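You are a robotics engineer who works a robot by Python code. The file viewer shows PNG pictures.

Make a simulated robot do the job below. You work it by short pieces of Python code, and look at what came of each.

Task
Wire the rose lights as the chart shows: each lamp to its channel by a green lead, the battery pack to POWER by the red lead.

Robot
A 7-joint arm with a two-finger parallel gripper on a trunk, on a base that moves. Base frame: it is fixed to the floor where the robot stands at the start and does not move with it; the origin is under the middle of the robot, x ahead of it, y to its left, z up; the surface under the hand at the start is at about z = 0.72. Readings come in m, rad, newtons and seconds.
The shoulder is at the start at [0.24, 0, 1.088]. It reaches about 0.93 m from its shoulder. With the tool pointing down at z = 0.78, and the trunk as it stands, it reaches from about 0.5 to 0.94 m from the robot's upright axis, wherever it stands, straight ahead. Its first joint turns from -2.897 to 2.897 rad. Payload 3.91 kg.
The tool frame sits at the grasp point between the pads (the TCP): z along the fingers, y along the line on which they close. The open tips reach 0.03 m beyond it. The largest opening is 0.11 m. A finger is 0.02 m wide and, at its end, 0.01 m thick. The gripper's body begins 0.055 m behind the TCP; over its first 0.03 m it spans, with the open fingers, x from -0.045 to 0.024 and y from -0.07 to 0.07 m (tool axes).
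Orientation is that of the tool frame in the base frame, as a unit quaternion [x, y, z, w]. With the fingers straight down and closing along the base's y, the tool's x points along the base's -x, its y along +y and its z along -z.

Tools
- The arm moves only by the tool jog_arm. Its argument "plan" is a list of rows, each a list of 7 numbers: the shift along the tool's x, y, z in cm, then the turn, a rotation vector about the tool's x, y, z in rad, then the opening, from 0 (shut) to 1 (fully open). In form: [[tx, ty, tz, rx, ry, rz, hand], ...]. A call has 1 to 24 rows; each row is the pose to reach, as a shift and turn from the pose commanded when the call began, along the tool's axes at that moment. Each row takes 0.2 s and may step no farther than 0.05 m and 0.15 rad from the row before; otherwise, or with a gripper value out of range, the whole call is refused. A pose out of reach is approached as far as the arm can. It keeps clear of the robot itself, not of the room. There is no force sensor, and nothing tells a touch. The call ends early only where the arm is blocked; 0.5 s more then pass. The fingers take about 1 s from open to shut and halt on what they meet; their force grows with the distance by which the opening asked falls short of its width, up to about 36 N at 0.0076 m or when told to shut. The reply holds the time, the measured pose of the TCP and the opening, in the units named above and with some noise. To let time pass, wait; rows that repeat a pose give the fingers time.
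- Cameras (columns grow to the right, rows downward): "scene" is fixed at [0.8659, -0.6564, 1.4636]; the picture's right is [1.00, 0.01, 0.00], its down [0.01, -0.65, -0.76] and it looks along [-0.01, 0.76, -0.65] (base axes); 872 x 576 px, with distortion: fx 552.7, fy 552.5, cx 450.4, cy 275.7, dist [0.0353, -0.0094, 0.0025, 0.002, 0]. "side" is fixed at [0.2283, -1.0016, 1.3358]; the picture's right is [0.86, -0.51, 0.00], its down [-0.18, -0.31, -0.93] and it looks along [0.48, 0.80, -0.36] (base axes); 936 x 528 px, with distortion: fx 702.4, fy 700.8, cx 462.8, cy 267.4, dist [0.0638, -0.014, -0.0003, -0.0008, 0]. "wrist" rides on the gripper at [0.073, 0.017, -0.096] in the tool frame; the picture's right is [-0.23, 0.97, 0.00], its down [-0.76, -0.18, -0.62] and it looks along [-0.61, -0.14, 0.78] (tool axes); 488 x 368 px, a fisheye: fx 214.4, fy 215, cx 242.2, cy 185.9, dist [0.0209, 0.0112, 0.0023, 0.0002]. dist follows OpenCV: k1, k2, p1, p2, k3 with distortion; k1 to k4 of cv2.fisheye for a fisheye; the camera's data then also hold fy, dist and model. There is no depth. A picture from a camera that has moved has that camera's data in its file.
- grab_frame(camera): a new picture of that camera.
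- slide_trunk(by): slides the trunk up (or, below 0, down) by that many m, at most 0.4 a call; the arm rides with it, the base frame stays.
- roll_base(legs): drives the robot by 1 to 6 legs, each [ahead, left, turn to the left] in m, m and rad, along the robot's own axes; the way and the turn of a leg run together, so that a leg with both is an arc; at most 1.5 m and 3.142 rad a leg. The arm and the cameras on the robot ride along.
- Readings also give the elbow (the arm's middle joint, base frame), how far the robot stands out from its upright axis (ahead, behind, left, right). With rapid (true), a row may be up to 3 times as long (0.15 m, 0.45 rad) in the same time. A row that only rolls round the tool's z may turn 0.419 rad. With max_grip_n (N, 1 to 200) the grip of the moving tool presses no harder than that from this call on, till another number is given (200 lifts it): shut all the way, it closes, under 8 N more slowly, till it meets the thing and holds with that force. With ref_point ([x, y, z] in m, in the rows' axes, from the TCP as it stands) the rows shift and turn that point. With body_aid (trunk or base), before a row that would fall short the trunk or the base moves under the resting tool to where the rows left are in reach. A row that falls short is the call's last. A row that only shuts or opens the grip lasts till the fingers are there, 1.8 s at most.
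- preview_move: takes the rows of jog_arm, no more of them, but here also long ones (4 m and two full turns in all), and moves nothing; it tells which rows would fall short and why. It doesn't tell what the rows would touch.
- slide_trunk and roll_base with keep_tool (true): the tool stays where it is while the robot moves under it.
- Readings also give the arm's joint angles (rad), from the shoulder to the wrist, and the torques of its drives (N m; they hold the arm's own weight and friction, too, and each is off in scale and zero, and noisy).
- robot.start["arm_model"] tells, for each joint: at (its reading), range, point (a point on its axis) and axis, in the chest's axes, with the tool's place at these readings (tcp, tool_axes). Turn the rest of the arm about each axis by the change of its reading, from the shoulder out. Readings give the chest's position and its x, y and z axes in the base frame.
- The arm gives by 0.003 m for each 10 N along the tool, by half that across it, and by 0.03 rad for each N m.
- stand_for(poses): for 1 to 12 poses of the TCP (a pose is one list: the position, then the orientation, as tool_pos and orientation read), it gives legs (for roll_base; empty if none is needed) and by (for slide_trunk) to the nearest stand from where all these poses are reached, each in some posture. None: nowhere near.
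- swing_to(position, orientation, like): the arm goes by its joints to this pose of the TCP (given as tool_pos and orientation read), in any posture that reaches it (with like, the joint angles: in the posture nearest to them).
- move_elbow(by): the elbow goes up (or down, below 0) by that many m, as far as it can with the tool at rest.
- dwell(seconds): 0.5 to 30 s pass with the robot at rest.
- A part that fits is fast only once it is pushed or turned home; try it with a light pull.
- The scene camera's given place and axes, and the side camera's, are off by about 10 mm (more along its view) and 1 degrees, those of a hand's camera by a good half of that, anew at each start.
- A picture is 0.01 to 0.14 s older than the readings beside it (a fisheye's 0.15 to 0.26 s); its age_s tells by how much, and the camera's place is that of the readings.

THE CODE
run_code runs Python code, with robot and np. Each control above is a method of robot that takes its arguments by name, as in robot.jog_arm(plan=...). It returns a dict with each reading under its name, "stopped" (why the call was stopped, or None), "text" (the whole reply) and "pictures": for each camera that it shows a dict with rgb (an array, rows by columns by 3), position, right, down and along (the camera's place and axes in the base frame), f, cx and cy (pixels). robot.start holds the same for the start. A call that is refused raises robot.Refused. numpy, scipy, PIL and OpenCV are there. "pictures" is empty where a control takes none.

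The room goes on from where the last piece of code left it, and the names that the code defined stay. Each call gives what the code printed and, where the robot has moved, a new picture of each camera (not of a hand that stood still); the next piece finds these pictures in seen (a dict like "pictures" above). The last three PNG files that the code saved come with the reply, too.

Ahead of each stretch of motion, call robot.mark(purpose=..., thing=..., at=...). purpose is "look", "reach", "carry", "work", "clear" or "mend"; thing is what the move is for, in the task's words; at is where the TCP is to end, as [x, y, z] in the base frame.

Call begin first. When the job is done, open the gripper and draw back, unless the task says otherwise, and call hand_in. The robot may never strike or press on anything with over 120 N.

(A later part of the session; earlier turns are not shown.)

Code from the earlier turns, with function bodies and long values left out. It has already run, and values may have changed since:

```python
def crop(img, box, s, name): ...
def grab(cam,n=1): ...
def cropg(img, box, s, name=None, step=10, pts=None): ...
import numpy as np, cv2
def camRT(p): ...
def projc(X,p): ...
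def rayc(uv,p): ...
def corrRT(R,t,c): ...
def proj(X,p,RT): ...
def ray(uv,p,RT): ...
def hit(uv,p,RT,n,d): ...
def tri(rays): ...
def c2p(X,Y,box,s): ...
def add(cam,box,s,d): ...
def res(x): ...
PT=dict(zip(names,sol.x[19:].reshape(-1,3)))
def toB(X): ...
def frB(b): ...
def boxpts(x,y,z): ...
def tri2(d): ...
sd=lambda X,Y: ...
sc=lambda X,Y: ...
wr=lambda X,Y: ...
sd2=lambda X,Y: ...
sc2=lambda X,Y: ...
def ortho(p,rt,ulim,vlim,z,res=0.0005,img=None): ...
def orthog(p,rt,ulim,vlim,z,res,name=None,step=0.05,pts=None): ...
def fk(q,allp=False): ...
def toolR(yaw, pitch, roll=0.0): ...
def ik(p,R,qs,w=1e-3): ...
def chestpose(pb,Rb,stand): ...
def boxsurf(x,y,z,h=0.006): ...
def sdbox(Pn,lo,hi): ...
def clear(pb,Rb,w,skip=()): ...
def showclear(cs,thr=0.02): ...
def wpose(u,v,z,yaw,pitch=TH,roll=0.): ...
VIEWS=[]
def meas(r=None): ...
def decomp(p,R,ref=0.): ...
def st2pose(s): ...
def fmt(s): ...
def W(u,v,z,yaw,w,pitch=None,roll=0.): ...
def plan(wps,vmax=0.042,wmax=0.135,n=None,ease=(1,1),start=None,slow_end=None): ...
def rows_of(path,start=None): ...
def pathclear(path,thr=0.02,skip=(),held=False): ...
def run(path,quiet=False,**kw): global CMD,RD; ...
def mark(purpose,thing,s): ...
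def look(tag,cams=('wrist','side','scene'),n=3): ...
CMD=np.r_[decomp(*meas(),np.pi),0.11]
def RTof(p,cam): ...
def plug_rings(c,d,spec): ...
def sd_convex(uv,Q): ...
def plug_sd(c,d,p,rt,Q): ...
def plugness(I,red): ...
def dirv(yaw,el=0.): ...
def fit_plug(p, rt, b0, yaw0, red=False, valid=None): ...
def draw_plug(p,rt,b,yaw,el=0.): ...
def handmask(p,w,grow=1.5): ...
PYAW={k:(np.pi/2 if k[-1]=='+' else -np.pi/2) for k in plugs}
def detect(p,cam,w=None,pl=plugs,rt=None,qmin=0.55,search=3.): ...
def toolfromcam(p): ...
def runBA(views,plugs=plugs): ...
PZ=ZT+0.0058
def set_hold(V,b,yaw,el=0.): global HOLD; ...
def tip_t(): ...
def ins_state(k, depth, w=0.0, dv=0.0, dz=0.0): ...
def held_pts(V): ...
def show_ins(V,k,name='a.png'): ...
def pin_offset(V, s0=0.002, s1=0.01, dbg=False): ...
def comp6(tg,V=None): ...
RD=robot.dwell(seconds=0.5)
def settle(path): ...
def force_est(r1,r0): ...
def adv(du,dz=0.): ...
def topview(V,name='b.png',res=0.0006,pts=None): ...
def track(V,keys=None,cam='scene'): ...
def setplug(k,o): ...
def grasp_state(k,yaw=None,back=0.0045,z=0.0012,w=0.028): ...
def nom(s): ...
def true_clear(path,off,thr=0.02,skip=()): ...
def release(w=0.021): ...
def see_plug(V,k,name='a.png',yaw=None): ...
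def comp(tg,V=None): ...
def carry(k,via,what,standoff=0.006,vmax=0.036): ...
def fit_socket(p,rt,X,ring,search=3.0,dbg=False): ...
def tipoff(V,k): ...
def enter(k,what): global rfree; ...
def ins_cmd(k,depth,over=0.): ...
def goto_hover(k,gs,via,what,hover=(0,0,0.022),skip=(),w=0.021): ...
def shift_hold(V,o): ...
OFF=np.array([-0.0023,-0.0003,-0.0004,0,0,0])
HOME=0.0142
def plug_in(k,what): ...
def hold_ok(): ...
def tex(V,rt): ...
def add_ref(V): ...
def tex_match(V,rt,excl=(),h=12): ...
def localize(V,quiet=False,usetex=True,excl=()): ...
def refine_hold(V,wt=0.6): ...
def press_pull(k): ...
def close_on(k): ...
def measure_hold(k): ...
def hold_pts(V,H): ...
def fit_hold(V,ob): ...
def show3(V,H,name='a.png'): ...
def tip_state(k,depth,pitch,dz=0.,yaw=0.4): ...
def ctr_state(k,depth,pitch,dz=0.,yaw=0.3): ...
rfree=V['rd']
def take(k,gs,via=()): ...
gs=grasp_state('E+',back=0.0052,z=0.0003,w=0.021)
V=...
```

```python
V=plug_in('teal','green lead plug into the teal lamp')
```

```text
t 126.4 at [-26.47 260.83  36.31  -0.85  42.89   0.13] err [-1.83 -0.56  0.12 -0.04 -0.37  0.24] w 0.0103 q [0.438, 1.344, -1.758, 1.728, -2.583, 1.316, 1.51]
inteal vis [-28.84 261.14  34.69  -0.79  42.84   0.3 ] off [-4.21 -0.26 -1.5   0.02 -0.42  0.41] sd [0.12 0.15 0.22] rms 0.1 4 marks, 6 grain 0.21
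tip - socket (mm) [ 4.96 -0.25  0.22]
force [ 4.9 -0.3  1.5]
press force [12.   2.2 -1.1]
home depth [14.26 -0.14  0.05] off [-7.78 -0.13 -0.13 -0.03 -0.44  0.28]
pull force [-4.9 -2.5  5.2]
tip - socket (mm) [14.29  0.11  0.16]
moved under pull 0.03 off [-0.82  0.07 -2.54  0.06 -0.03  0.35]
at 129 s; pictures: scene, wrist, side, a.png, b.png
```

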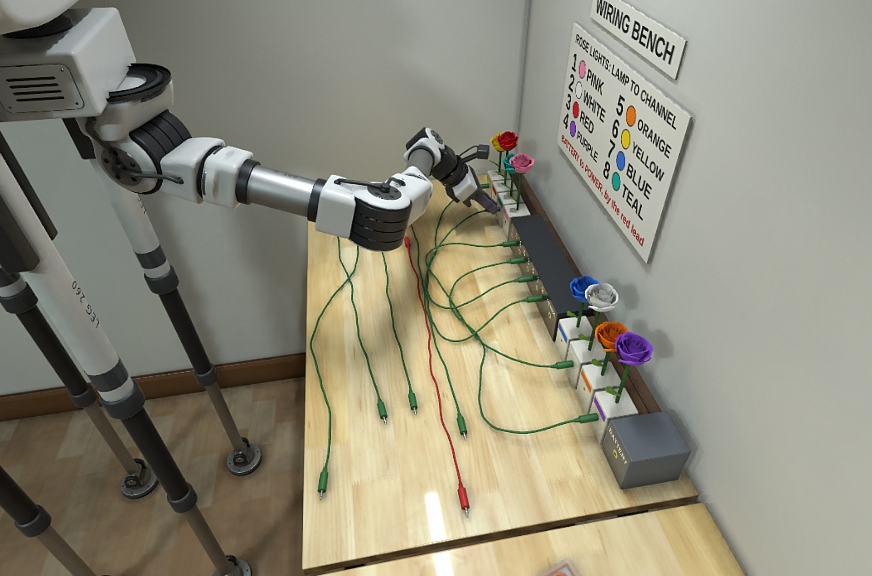

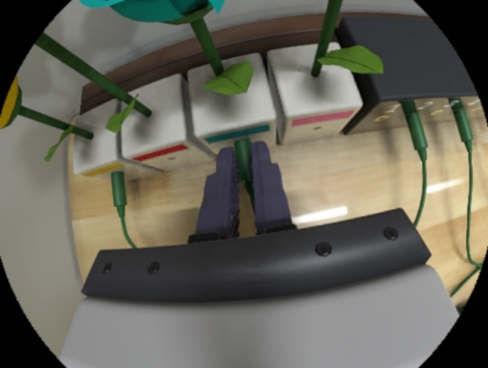

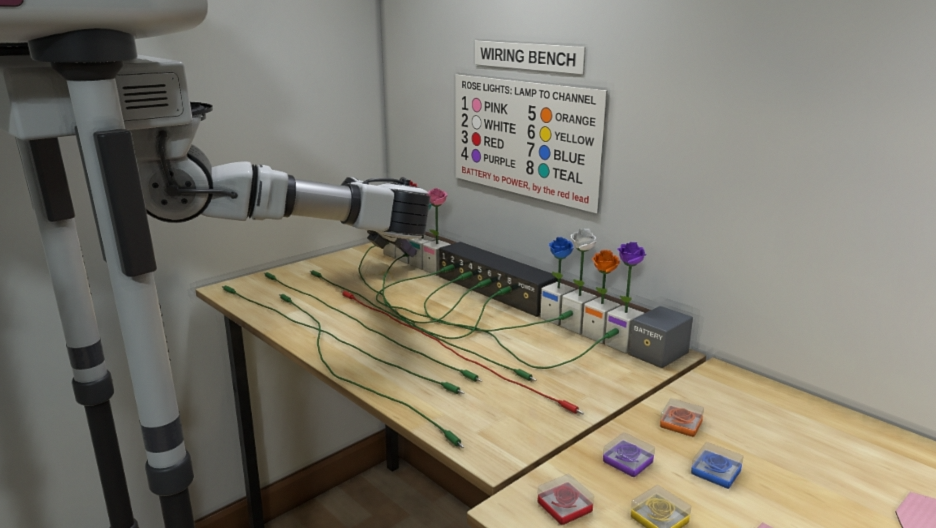

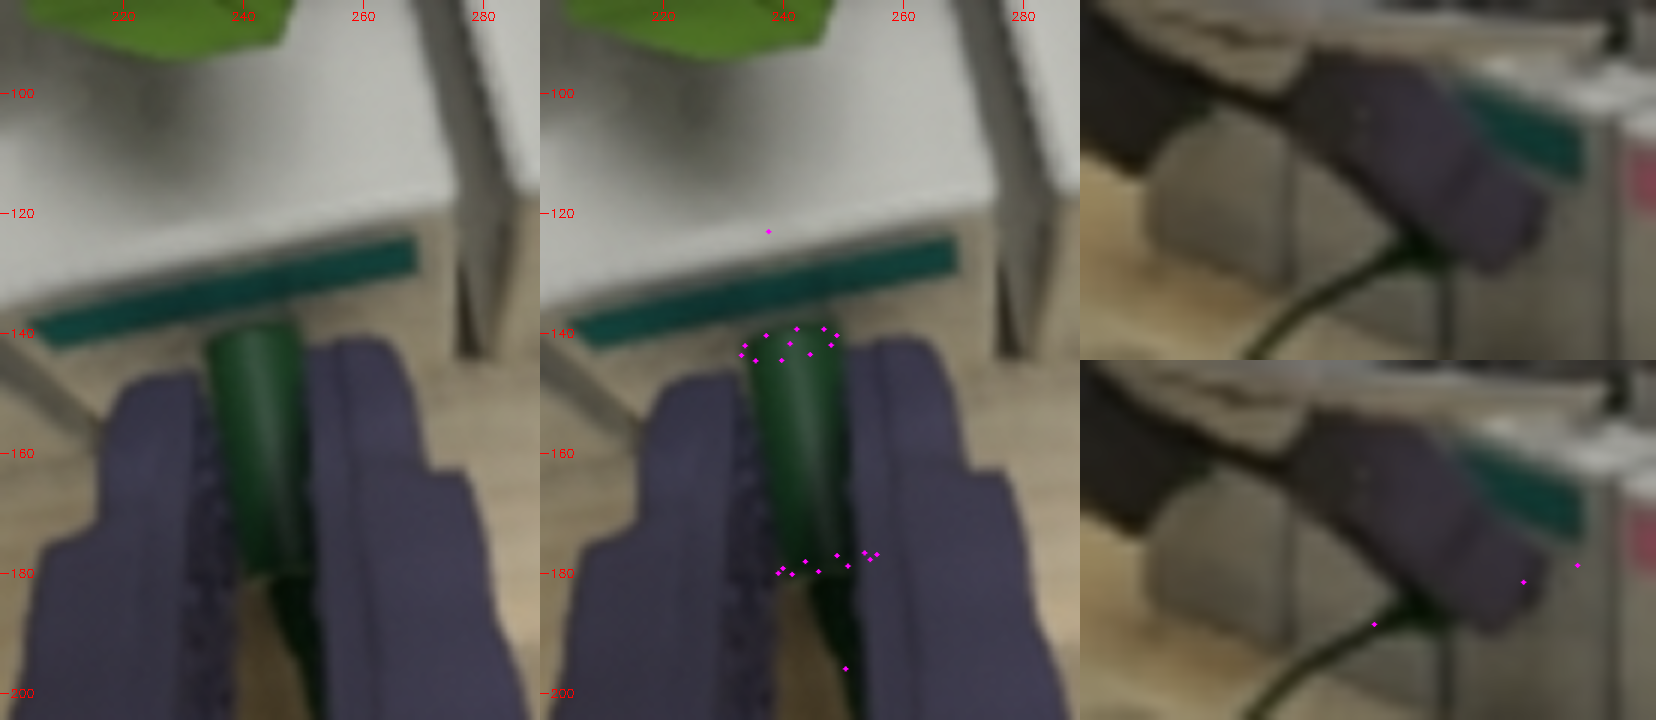

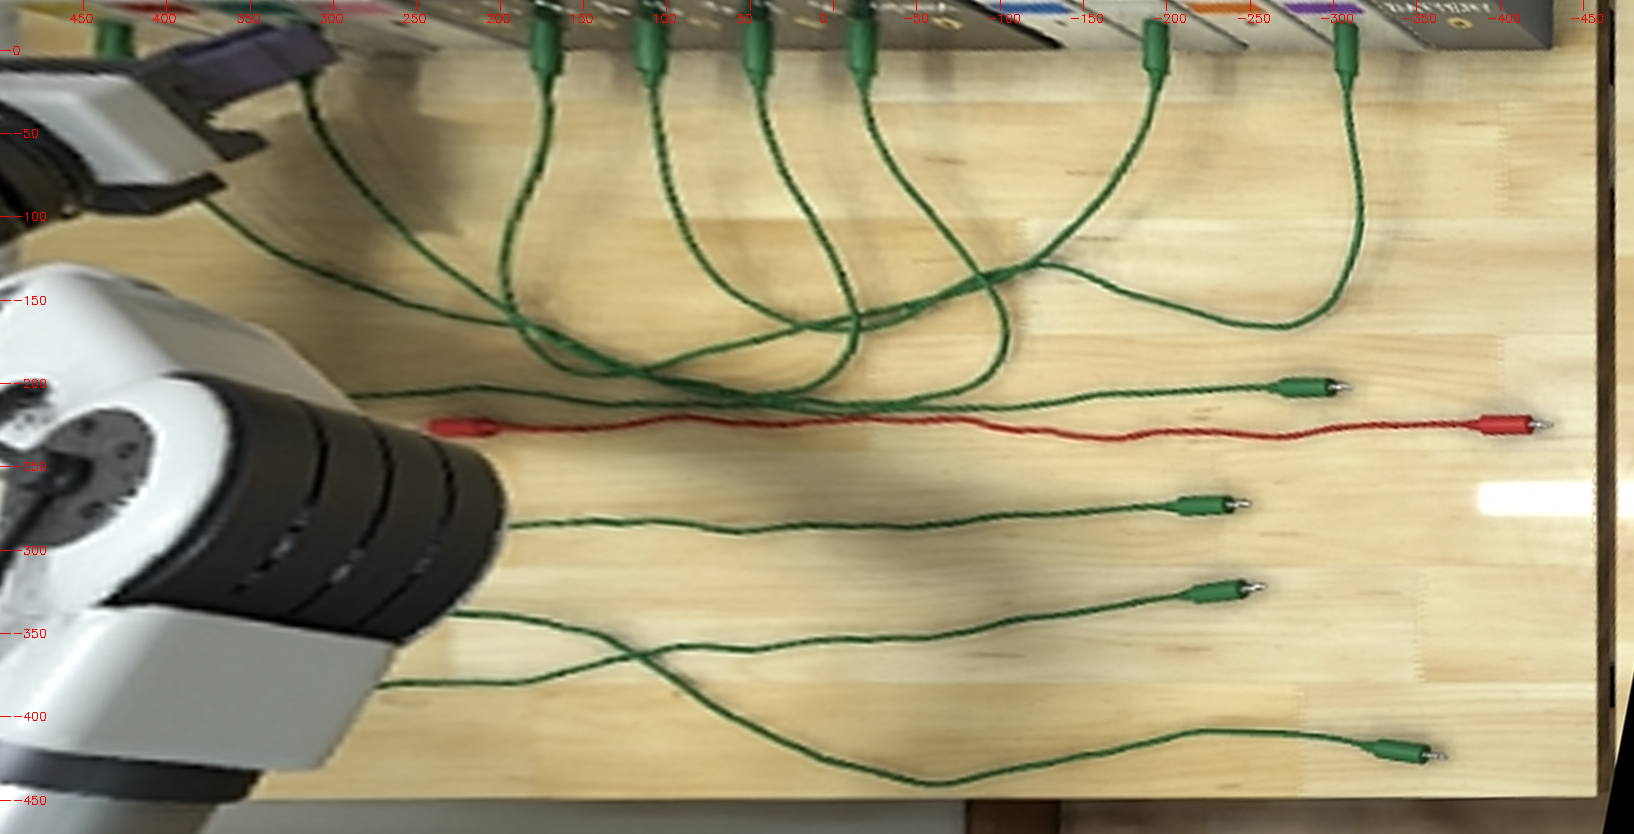

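```python
o=track(V,['D+'],'side'); print(o)
setplug('D+',o['D+']) if 'D+' in o else None
PYAW['D+']=np.radians(90)
gs=grasp_state('D+',back=0.0052,w=0.021)
V=goto_hover('D+',gs,[W(-0.115,0.295,0.072,30,0.021),W(-0.198,0.362,0.045,80,0.021)],'next green lead, first plug',skip=('teal',))
```

```text
{'D+': (array([-0.2091,  0.3777,  0.0061]), np.float64(1.5852505653400517), 0.07323041557222969, np.float64(-0.6958908543104054))}
17 {'fing-row': 6.1}
t 133.1 at [-209.7   371.37   23.28   89.88   43.17   -0.14] err [-2.92 -1.41 -0.62 -0.12  0.17 -0.14] w 0.0209 q [0.463, 1.627, -2.056, 1.876, -1.4, 0.356, -0.356]
hoverD+ vis [-210.67  372.21   22.56   89.76   43.11   -0.28] off [-3.89 -0.57 -1.34 -0.24  0.11 -0.28] sd [0.21 0.35 0.15] rms 0.05 2 marks, 66 grain 0.24
D+ [-209.32  377.38    6.1 ] yaw 90.54 rms 0.079 grow -0.05 shift [-0.2 -0.3  0. ]
at 133 s; pictures: scene, wrist, side, a.png, b.png
```

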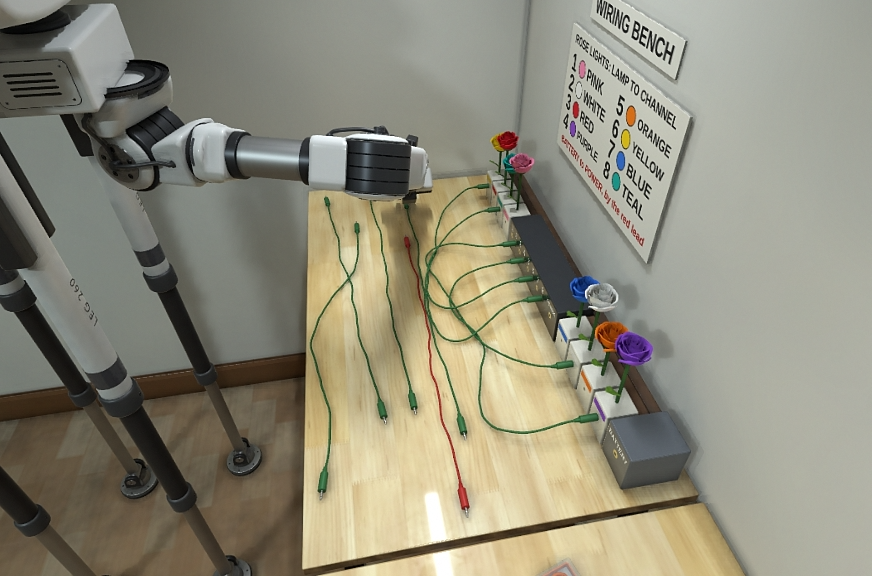

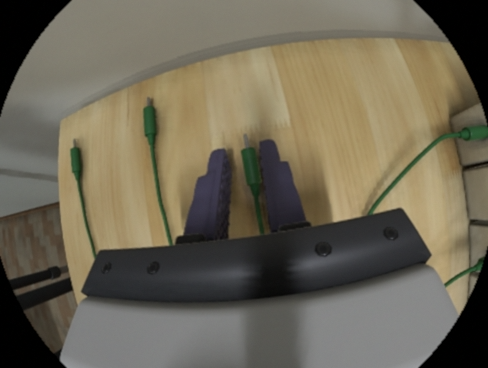

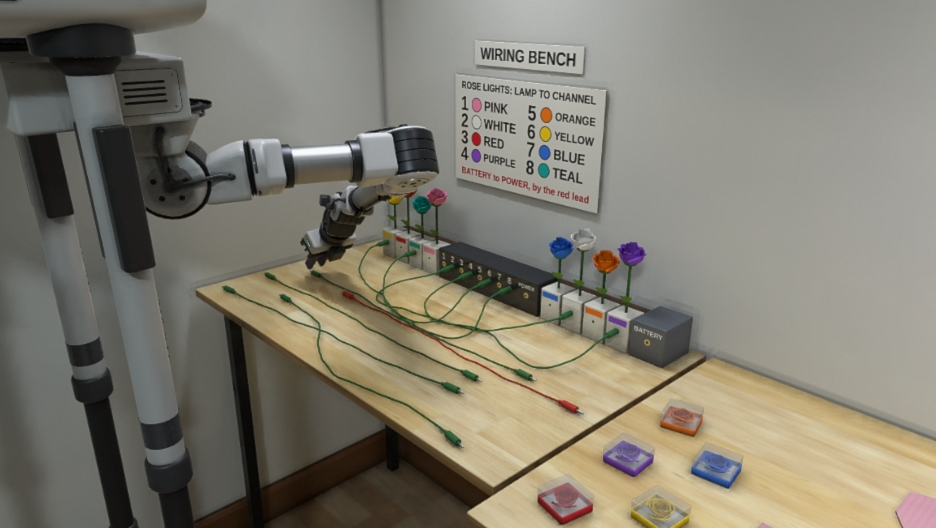

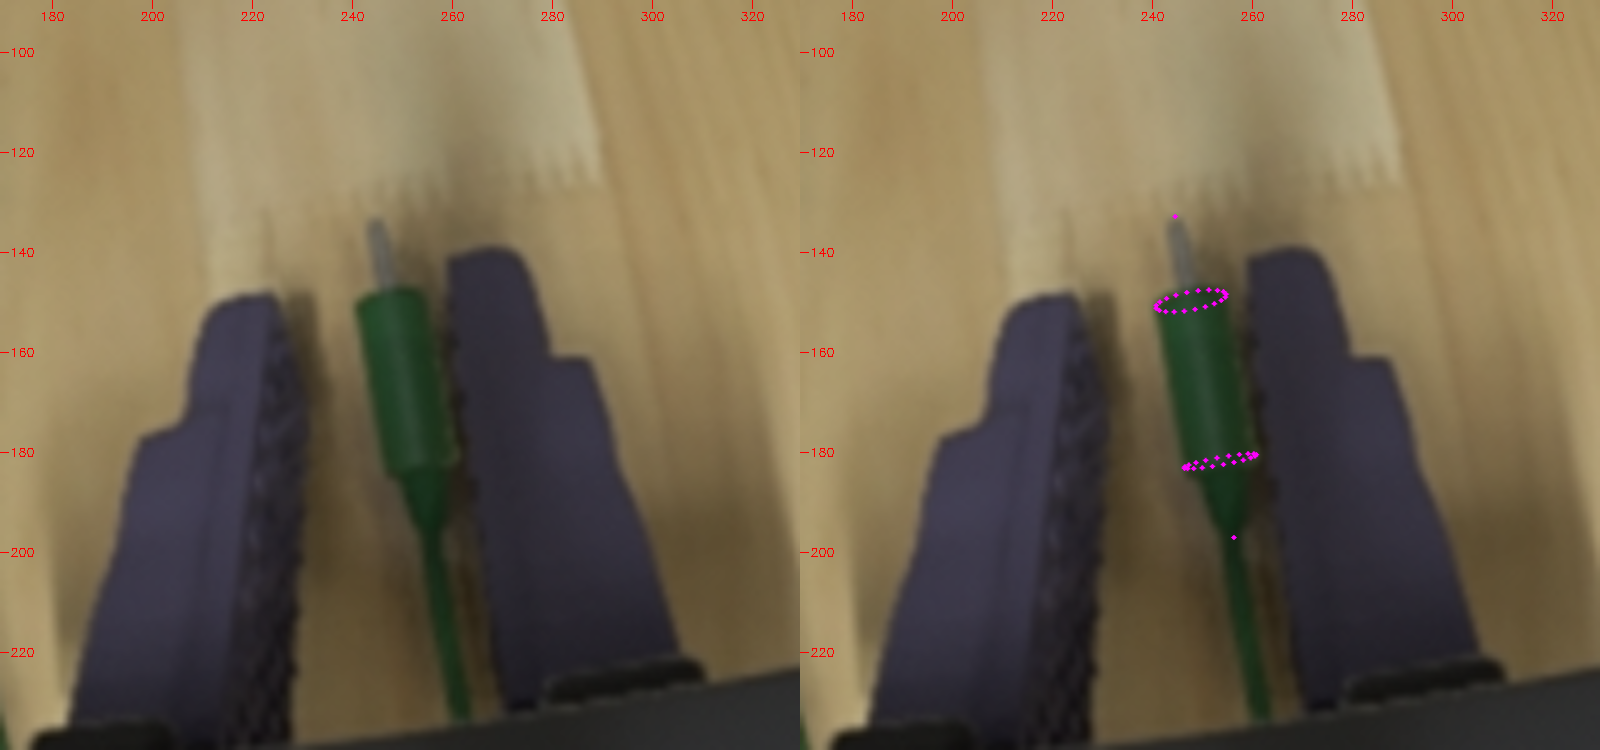

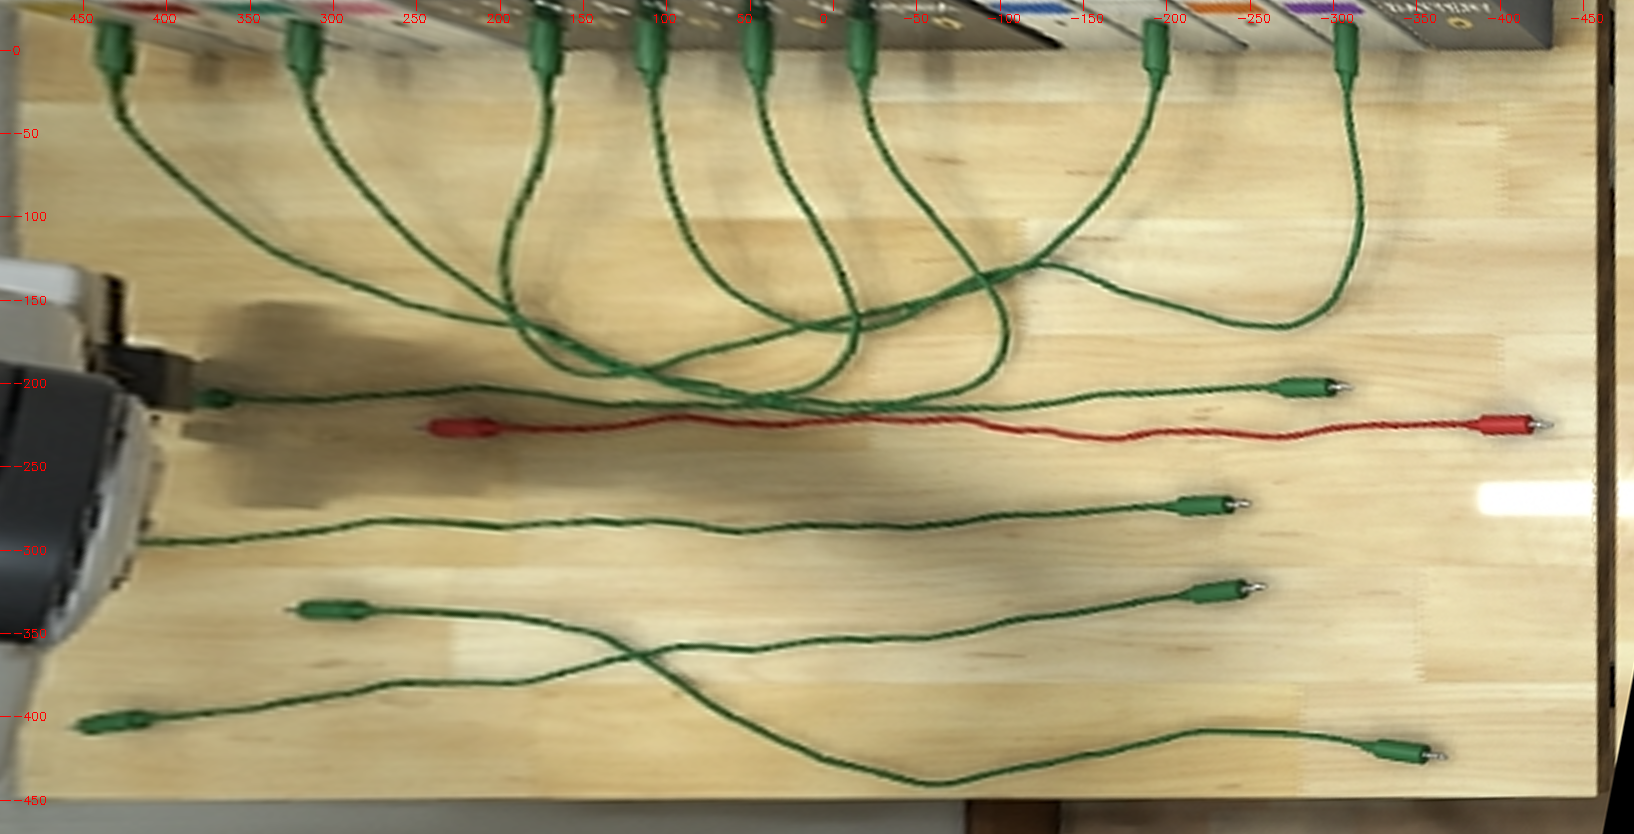

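```python
print('elbow',np.round(toB(np.array(RD['elbow'])),3) if 'elbow' in RD else RD.keys())
add_ref(V); gs=grasp_state('D+',back=0.0052,z=0.0002,w=0.021); V=take('D+',gs); hold_ok()
```

```text
elbow [-0.291 -0.092  0.368]
t 135.0 at [-207.52  372.32    1.97   90.29   43.11   -0.21] err [-2.15 -0.43  0.12 -0.25  0.11 -0.21] w 0.01 q [0.452, 1.573, -2.073, 1.831, -1.4, 0.356, -0.41]
heldD+ vis [-207.46  373.26   -0.17   90.28   43.11   -0.19] off [-2.08  0.51 -2.02 -0.26  0.11 -0.19] sd [0.14 0.31 0.12] rms 0.08 2 marks, 79 grain 0.18
D+ [-207.94  377.24    6.1 ] yaw 93.29 rms 0.063 grow 0.55 shift [-0.5 -0.   0. ]
hold: centre from wedge [4.   0.44 6.27] yaw 3.02 el -0.1
pin offset -0.67 0.105 pin mid lateral 1.04 yaw 0.8
at 135 s; pictures: scene, wrist, side, c.png
```

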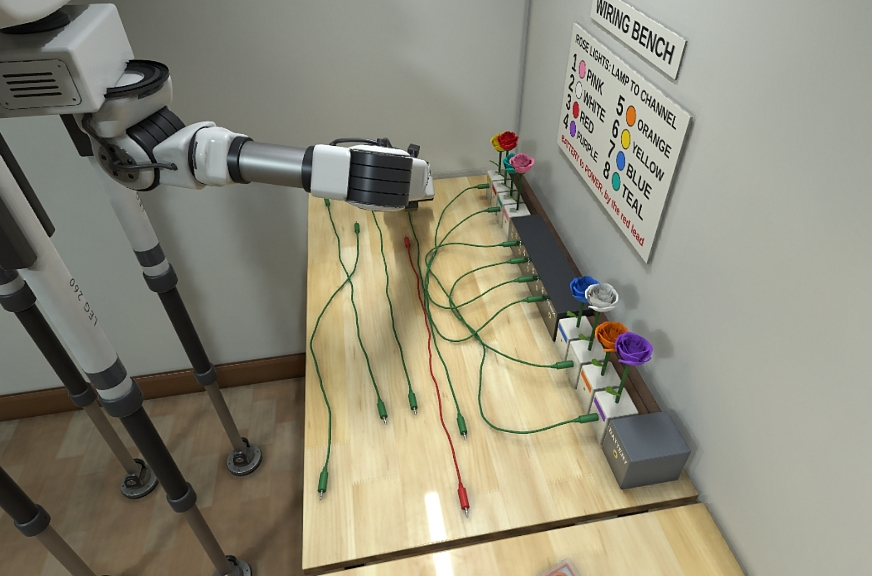

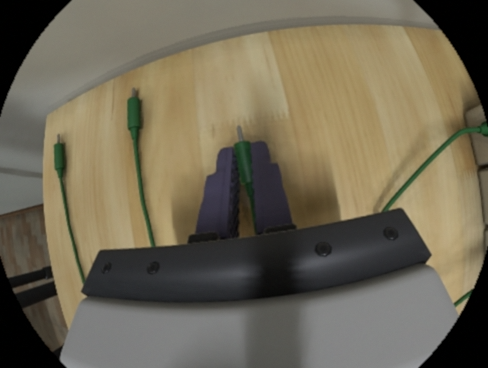

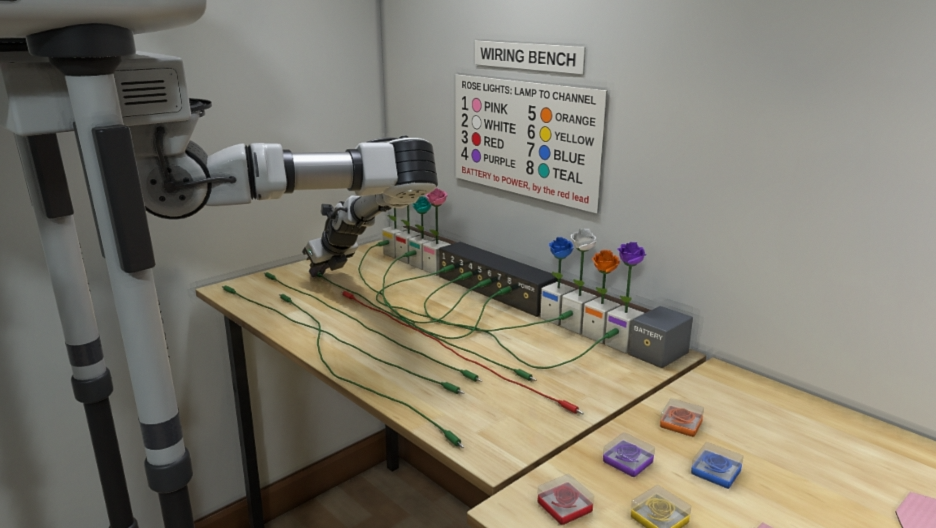

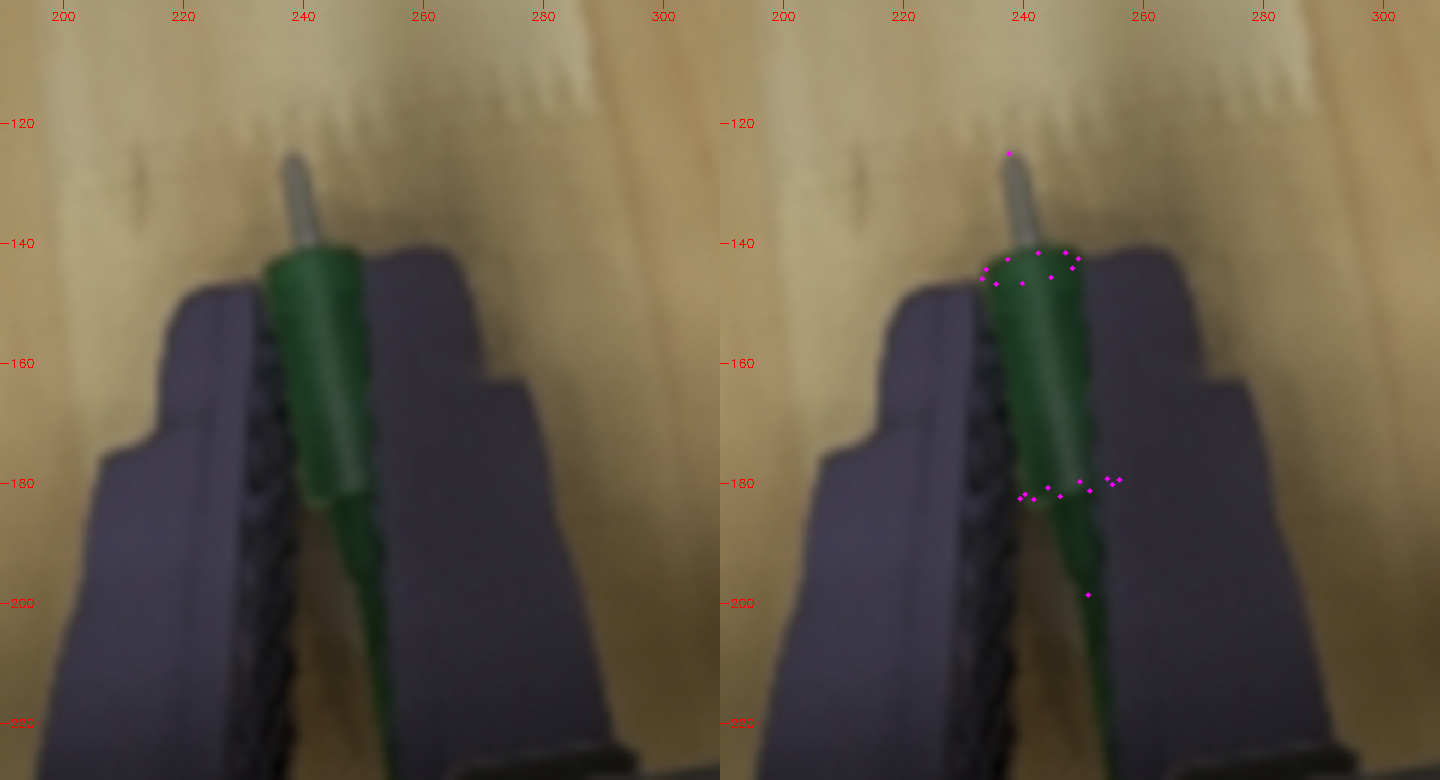

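```python
V=carry('c5',[W(-0.198,0.368,0.035,78,0),W(-0.135,0.285,0.088,35,0),W(-0.090,0.14,0.092,4,0),W(-0.068,0.048,0.066,0,0),W(-0.053,0.0345,0.042,0,0)],'green lead plug to channel 5',vmax=0.038)
```

```text
20 {'fing-table': 1.4, 'fing-plug': 6.7}
t 139.1 at [-36.85  34.89  35.64  -0.42  43.02  -0.05] err [-1.66  0.83  1.72  0.38 -0.08 -0.05] w 0.01 q [1.002, 1.419, -1.878, 1.944, -2.571, 1.028, 1.304]
prec5 vis [-38.36  34.92  33.07  -0.47  42.86  -0.12] off [-3.17  0.86 -0.86  0.32 -0.25 -0.12] sd [0.09 0.1  0.14] rms 0.15 7 marks, 35 grain 0.33
tip - socket (mm) [-6.85  1.35 -0.59]
pin [-0.0002  0.0902]
at 139 s; pictures: scene, wrist, side, a.png, b.png
```

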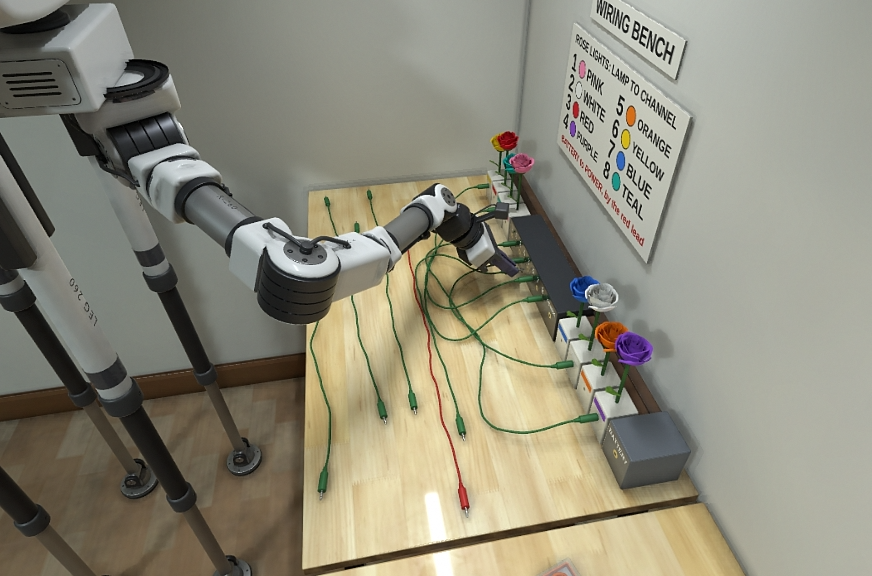

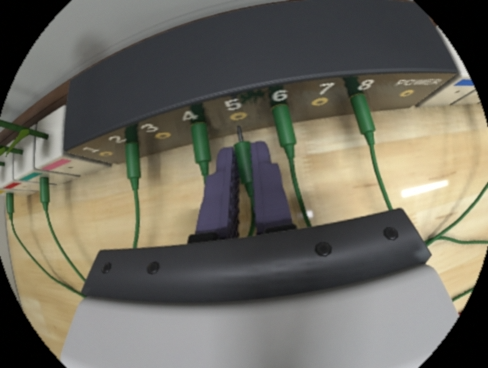

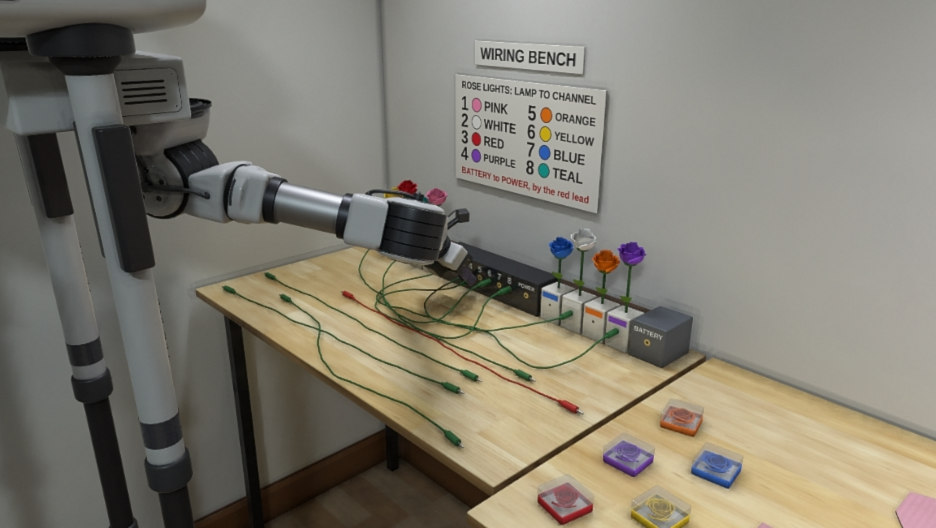

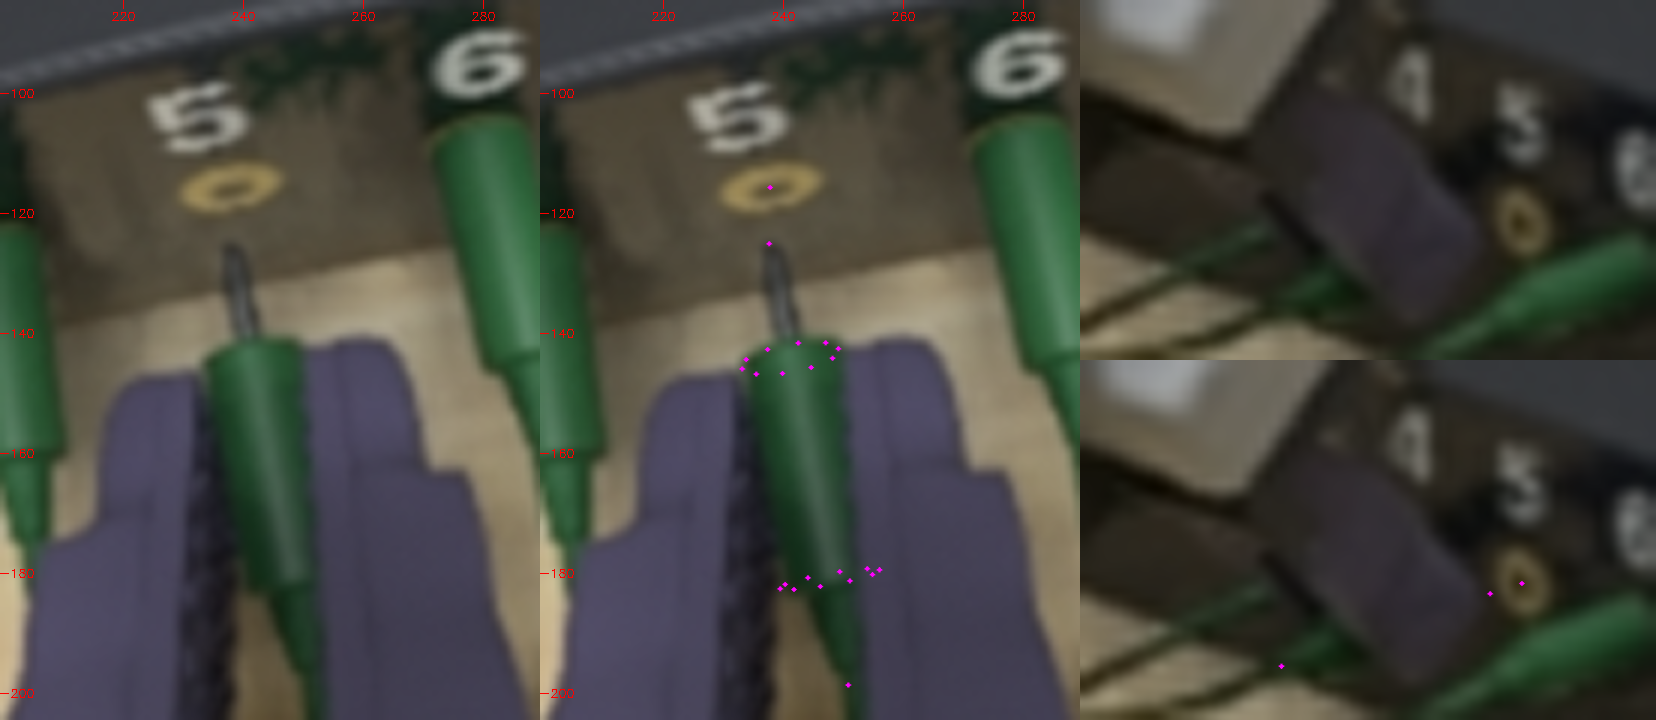

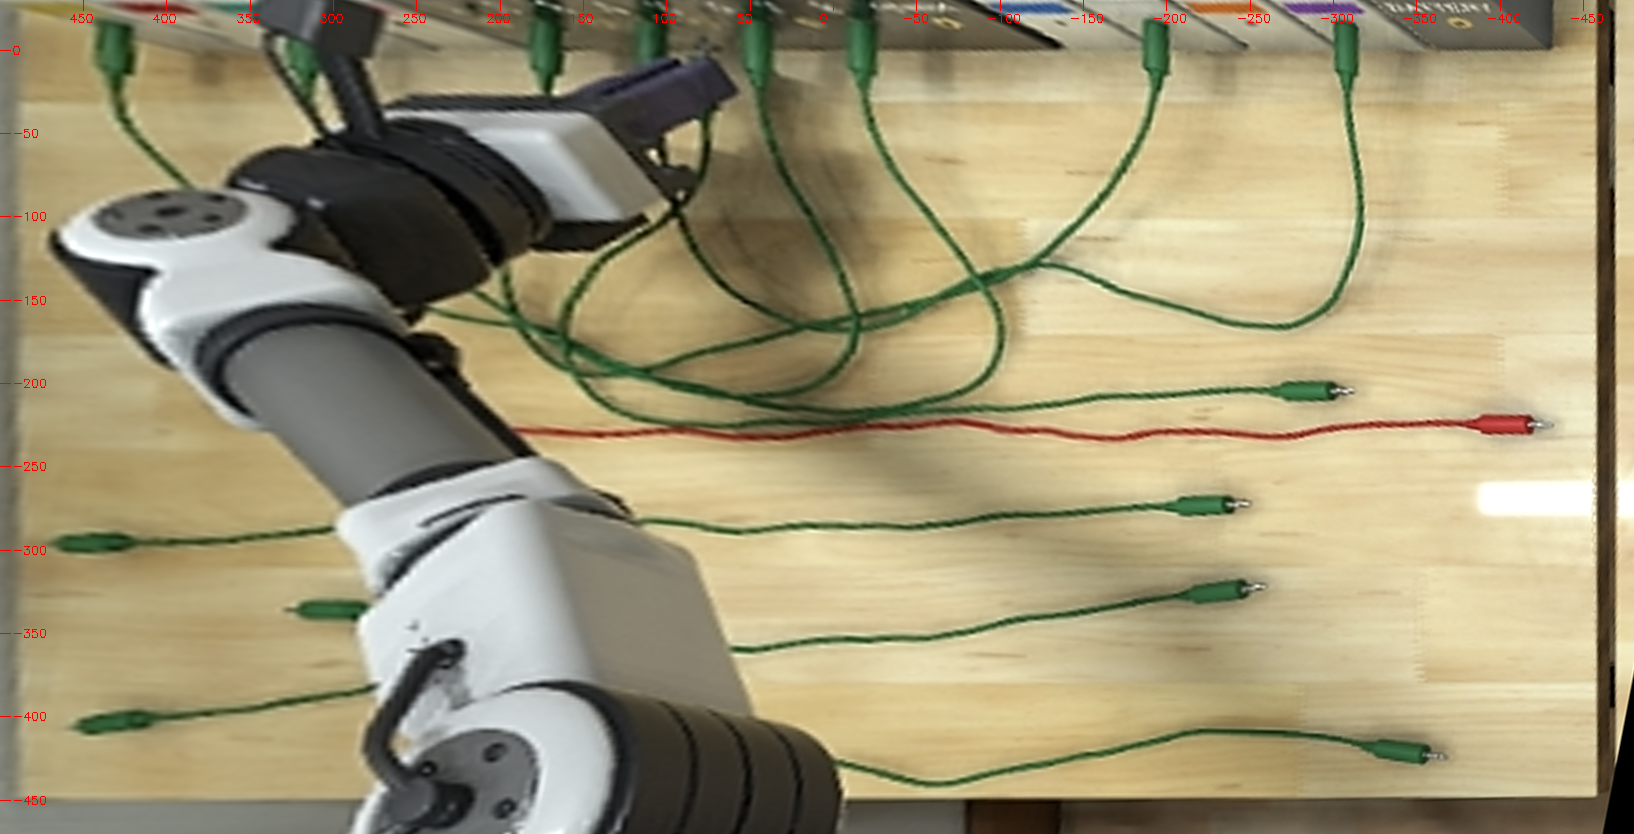

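```python
V=plug_in('c5','green lead plug into channel 5')
print('elbow',np.round(toB(np.array(RD['elbow'])),3)); o=track(V,['D-','R-','C-','B-','A-'])
```

```text
t 140.8 at [-24.92  34.13  36.1   -0.88  43.28  -0.01] err [-2.1   1.24  1.72  0.24 -0.07 -0.13] w 0.01 q [0.984, 1.414, -1.869, 1.909, -2.567, 1.019, 1.295]
inc5 vis [-27.71  33.93  33.54  -0.85  43.22  -0.09] off [-4.9   1.04 -0.85  0.26 -0.13 -0.21] sd [0.09 0.13 0.14] rms 0.19 6 marks, 34 grain 0.29
tip - socket (mm) [3.76 0.16 0.07]
force [ 2.7 -1.2  0.6]
press force [14.1  0.7 -4.3]
home depth [13.77  0.26 -0.26] off [-8.24  1.2   0.44  0.17 -0.33 -0.15]
pull force [-1.4 -1.5 -0.5]
tip - socket (mm) [13.77  0.28 -0.33]
moved under pull 0.0 off [-1.31  1.19 -2.06  0.21 -0.05 -0.21]
elbow [-0.394 -0.234  0.304]
D- moved [-2.7  0. ] yaw -90.4 rms 0.087
R- moved [ 0.2 -0.1] yaw -90.4 rms 0.126
at 143 s; pictures: scene, wrist, side, a.png, b.png
```

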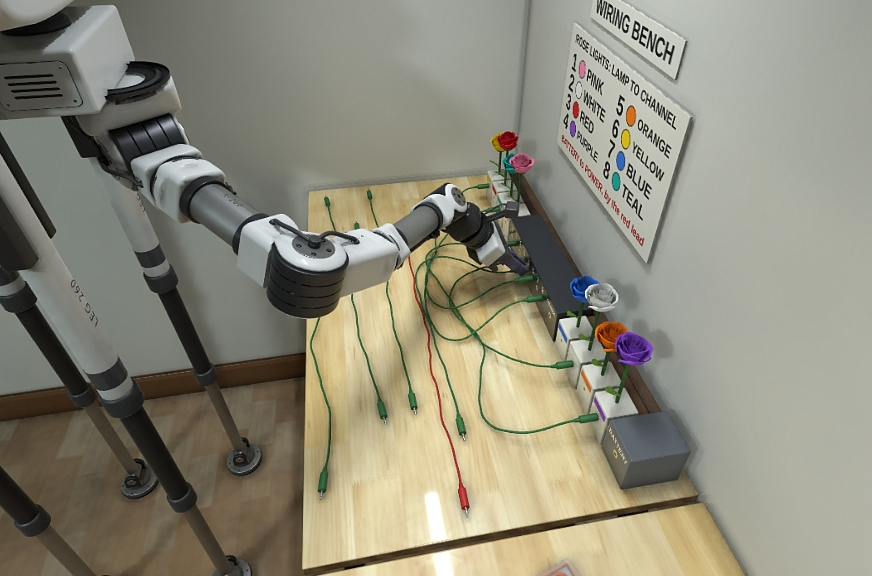

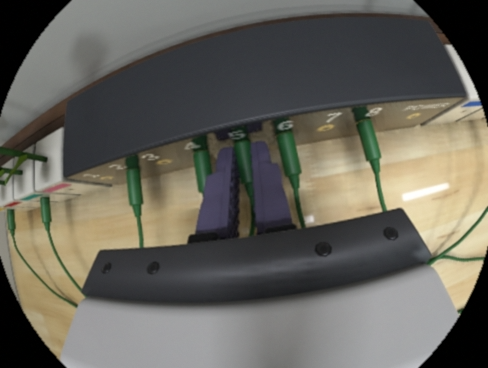

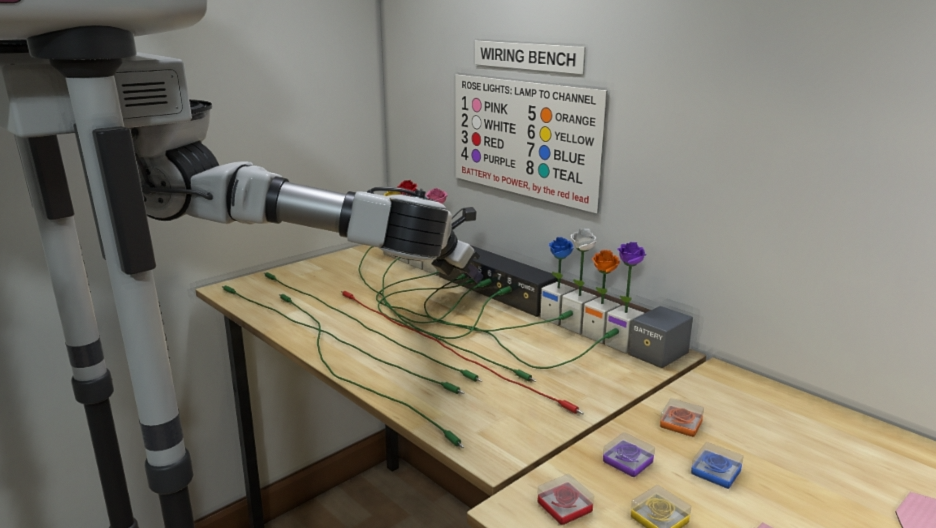

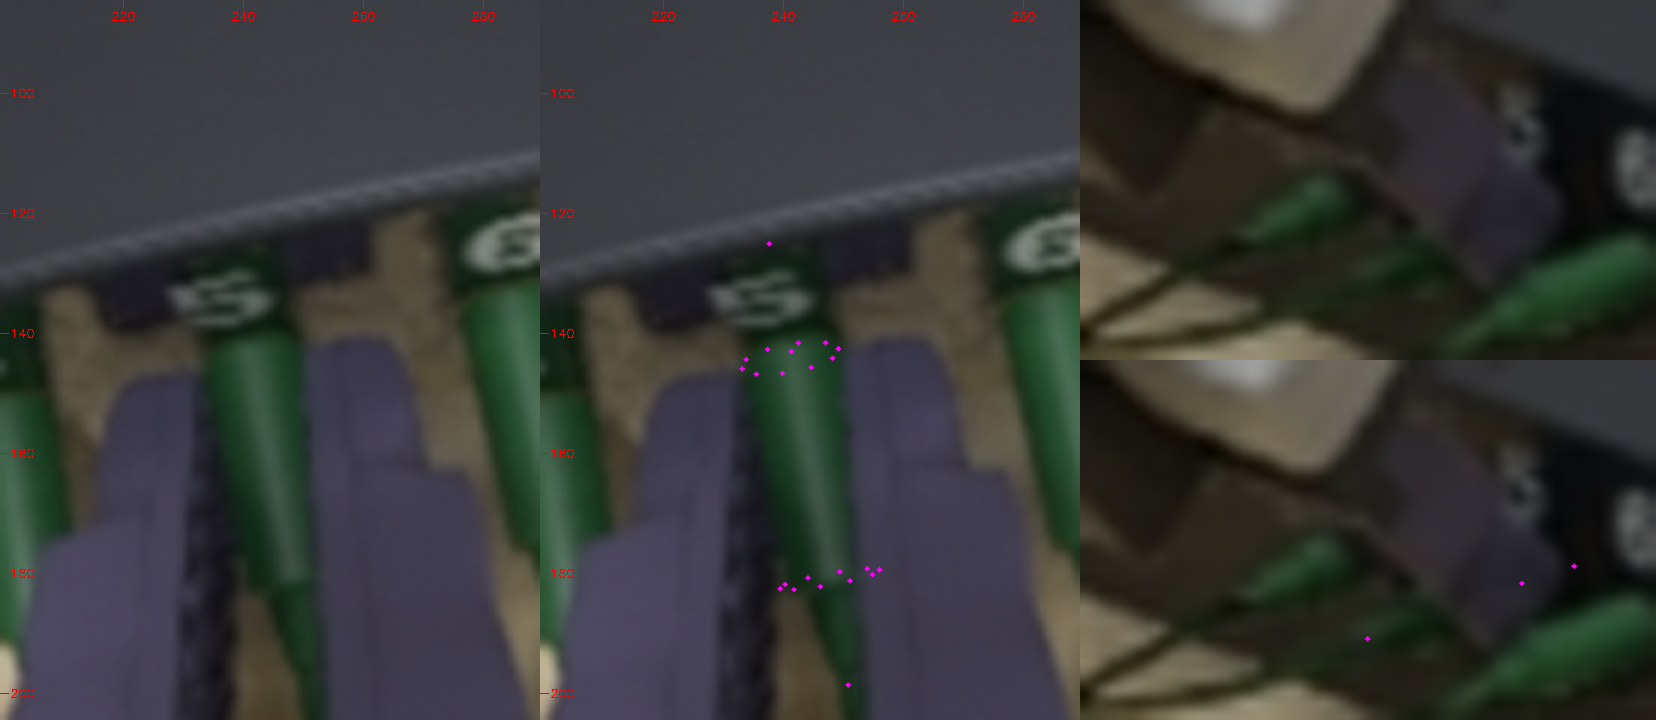

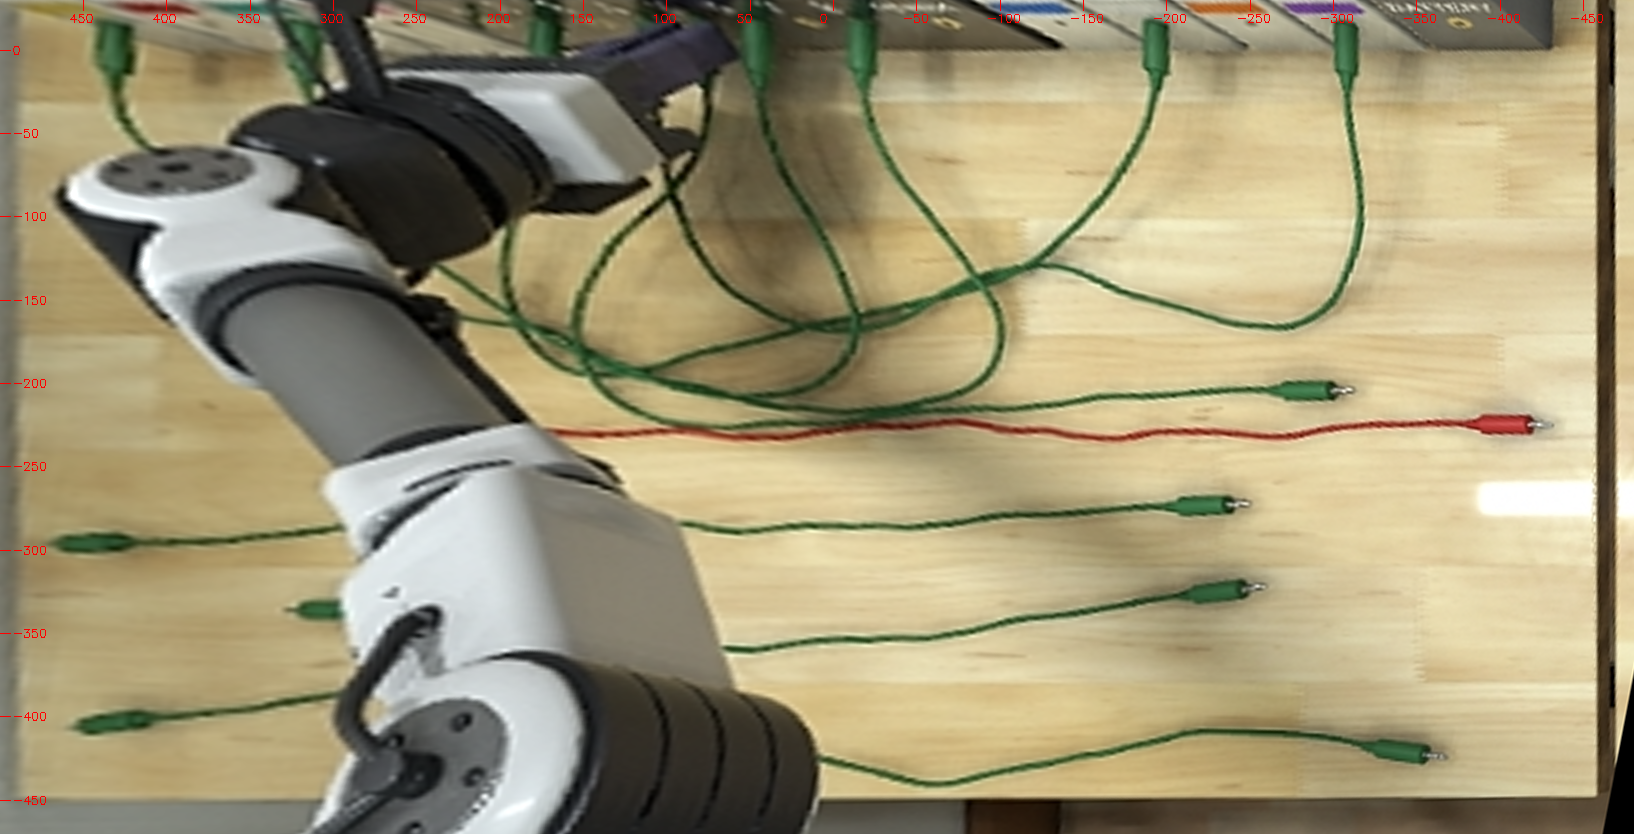

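```python
d1=tipoff(V,'c5')[0]
run([ins_cmd('c5',HOME,-0.0033),ins_cmd('c5',HOME,-0.0036),ins_cmd('c5',HOME,-0.0036)],quiet=True); print('pull force',force_est(RD,rfree))
V=localize(look('pull2c5',n=3),quiet=True); print('moved under pull',round((tipoff(V,'c5')[0]-d1)*1e3,2),'off',fmt(V['off']))
def press_pull(k):
    V=VIEWS[-1]
    HOLD['off'][0]=np.clip(0.5*(HOLD['off'][0]+V['off'][0]+0.001),-0.0032,-0.002)
    path=[ins_cmd(k,0.0085),ins_cmd(k,0.012),ins_cmd(k,HOME,0.0005),ins_cmd(k,HOME,0.003),ins_cmd(k,HOME,0.0045),ins_cmd(k,HOME,0.0046)]
    run(path,quiet=True); f=force_est(RD,rfree); r1=RD; print('press force',f)
    V=localize(look('home'+k,cams=('wrist',),n=2),quiet=True); print('home depth',np.round(tipoff(V,k)*1e3,2),'off',fmt(V['off'])); d1=tipoff(V,k)[0]
    if d1<0.0130: V['side']=grab('side'); show_ins(V,k); raise RuntimeError('not home')
    # pull so that the arm's give ends about 2.6 mm on the pulling side of its usual free offset
    b=np.clip(0.0046-(-0.0003-V['off'][0]),-0.0040,-0.0023)
    run([ins_cmd(k,HOME,0.0012),ins_cmd(k,HOME,-0.0015),ins_cmd(k,HOME,b+0.0001),ins_cmd(k,HOME,b)],quiet=True); print('pull force',force_est(RD,rfree))
    V=localize(look('pull'+k,n=3),quiet=True); show_ins(V,k); print('moved under pull',round((tipoff(V,k)[0]-d1)*1e3,2),'off',fmt(V['off']))
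    topview(V); return V
setplug('D-',o['D-'])
gs=grasp_state('D-',back=0.0052,w=0.021); hov=gs.copy(); hov[2]+=0.022
op=CMD.copy(); op[6]=0.021
viaD=[W(-0.095,-0.02,0.098,-12,0.021),W(-0.185,-0.225,0.07,-72,0.021)]
path=settle(plan([op+[-0.020,0,0.028,0,0,0,0]]+viaD+[nom(hov)],vmax=0.045,start=op))
print(len(path),true_clear(path[2:],OFF,0.015,skip=('c5',)))
print(robot.preview_move(plan=rows_of(path))['text'])
```

```text
pull force [-5.6 -3.6  1.7]
moved under pull -0.12 off [-0.1   1.24 -2.21  0.4   0.13 -0.06]
17 {'fing-row': 5.1, 'fing-plug': 5.4}
every row is in reach
at 144 s; pictures: scene, wrist, side
```

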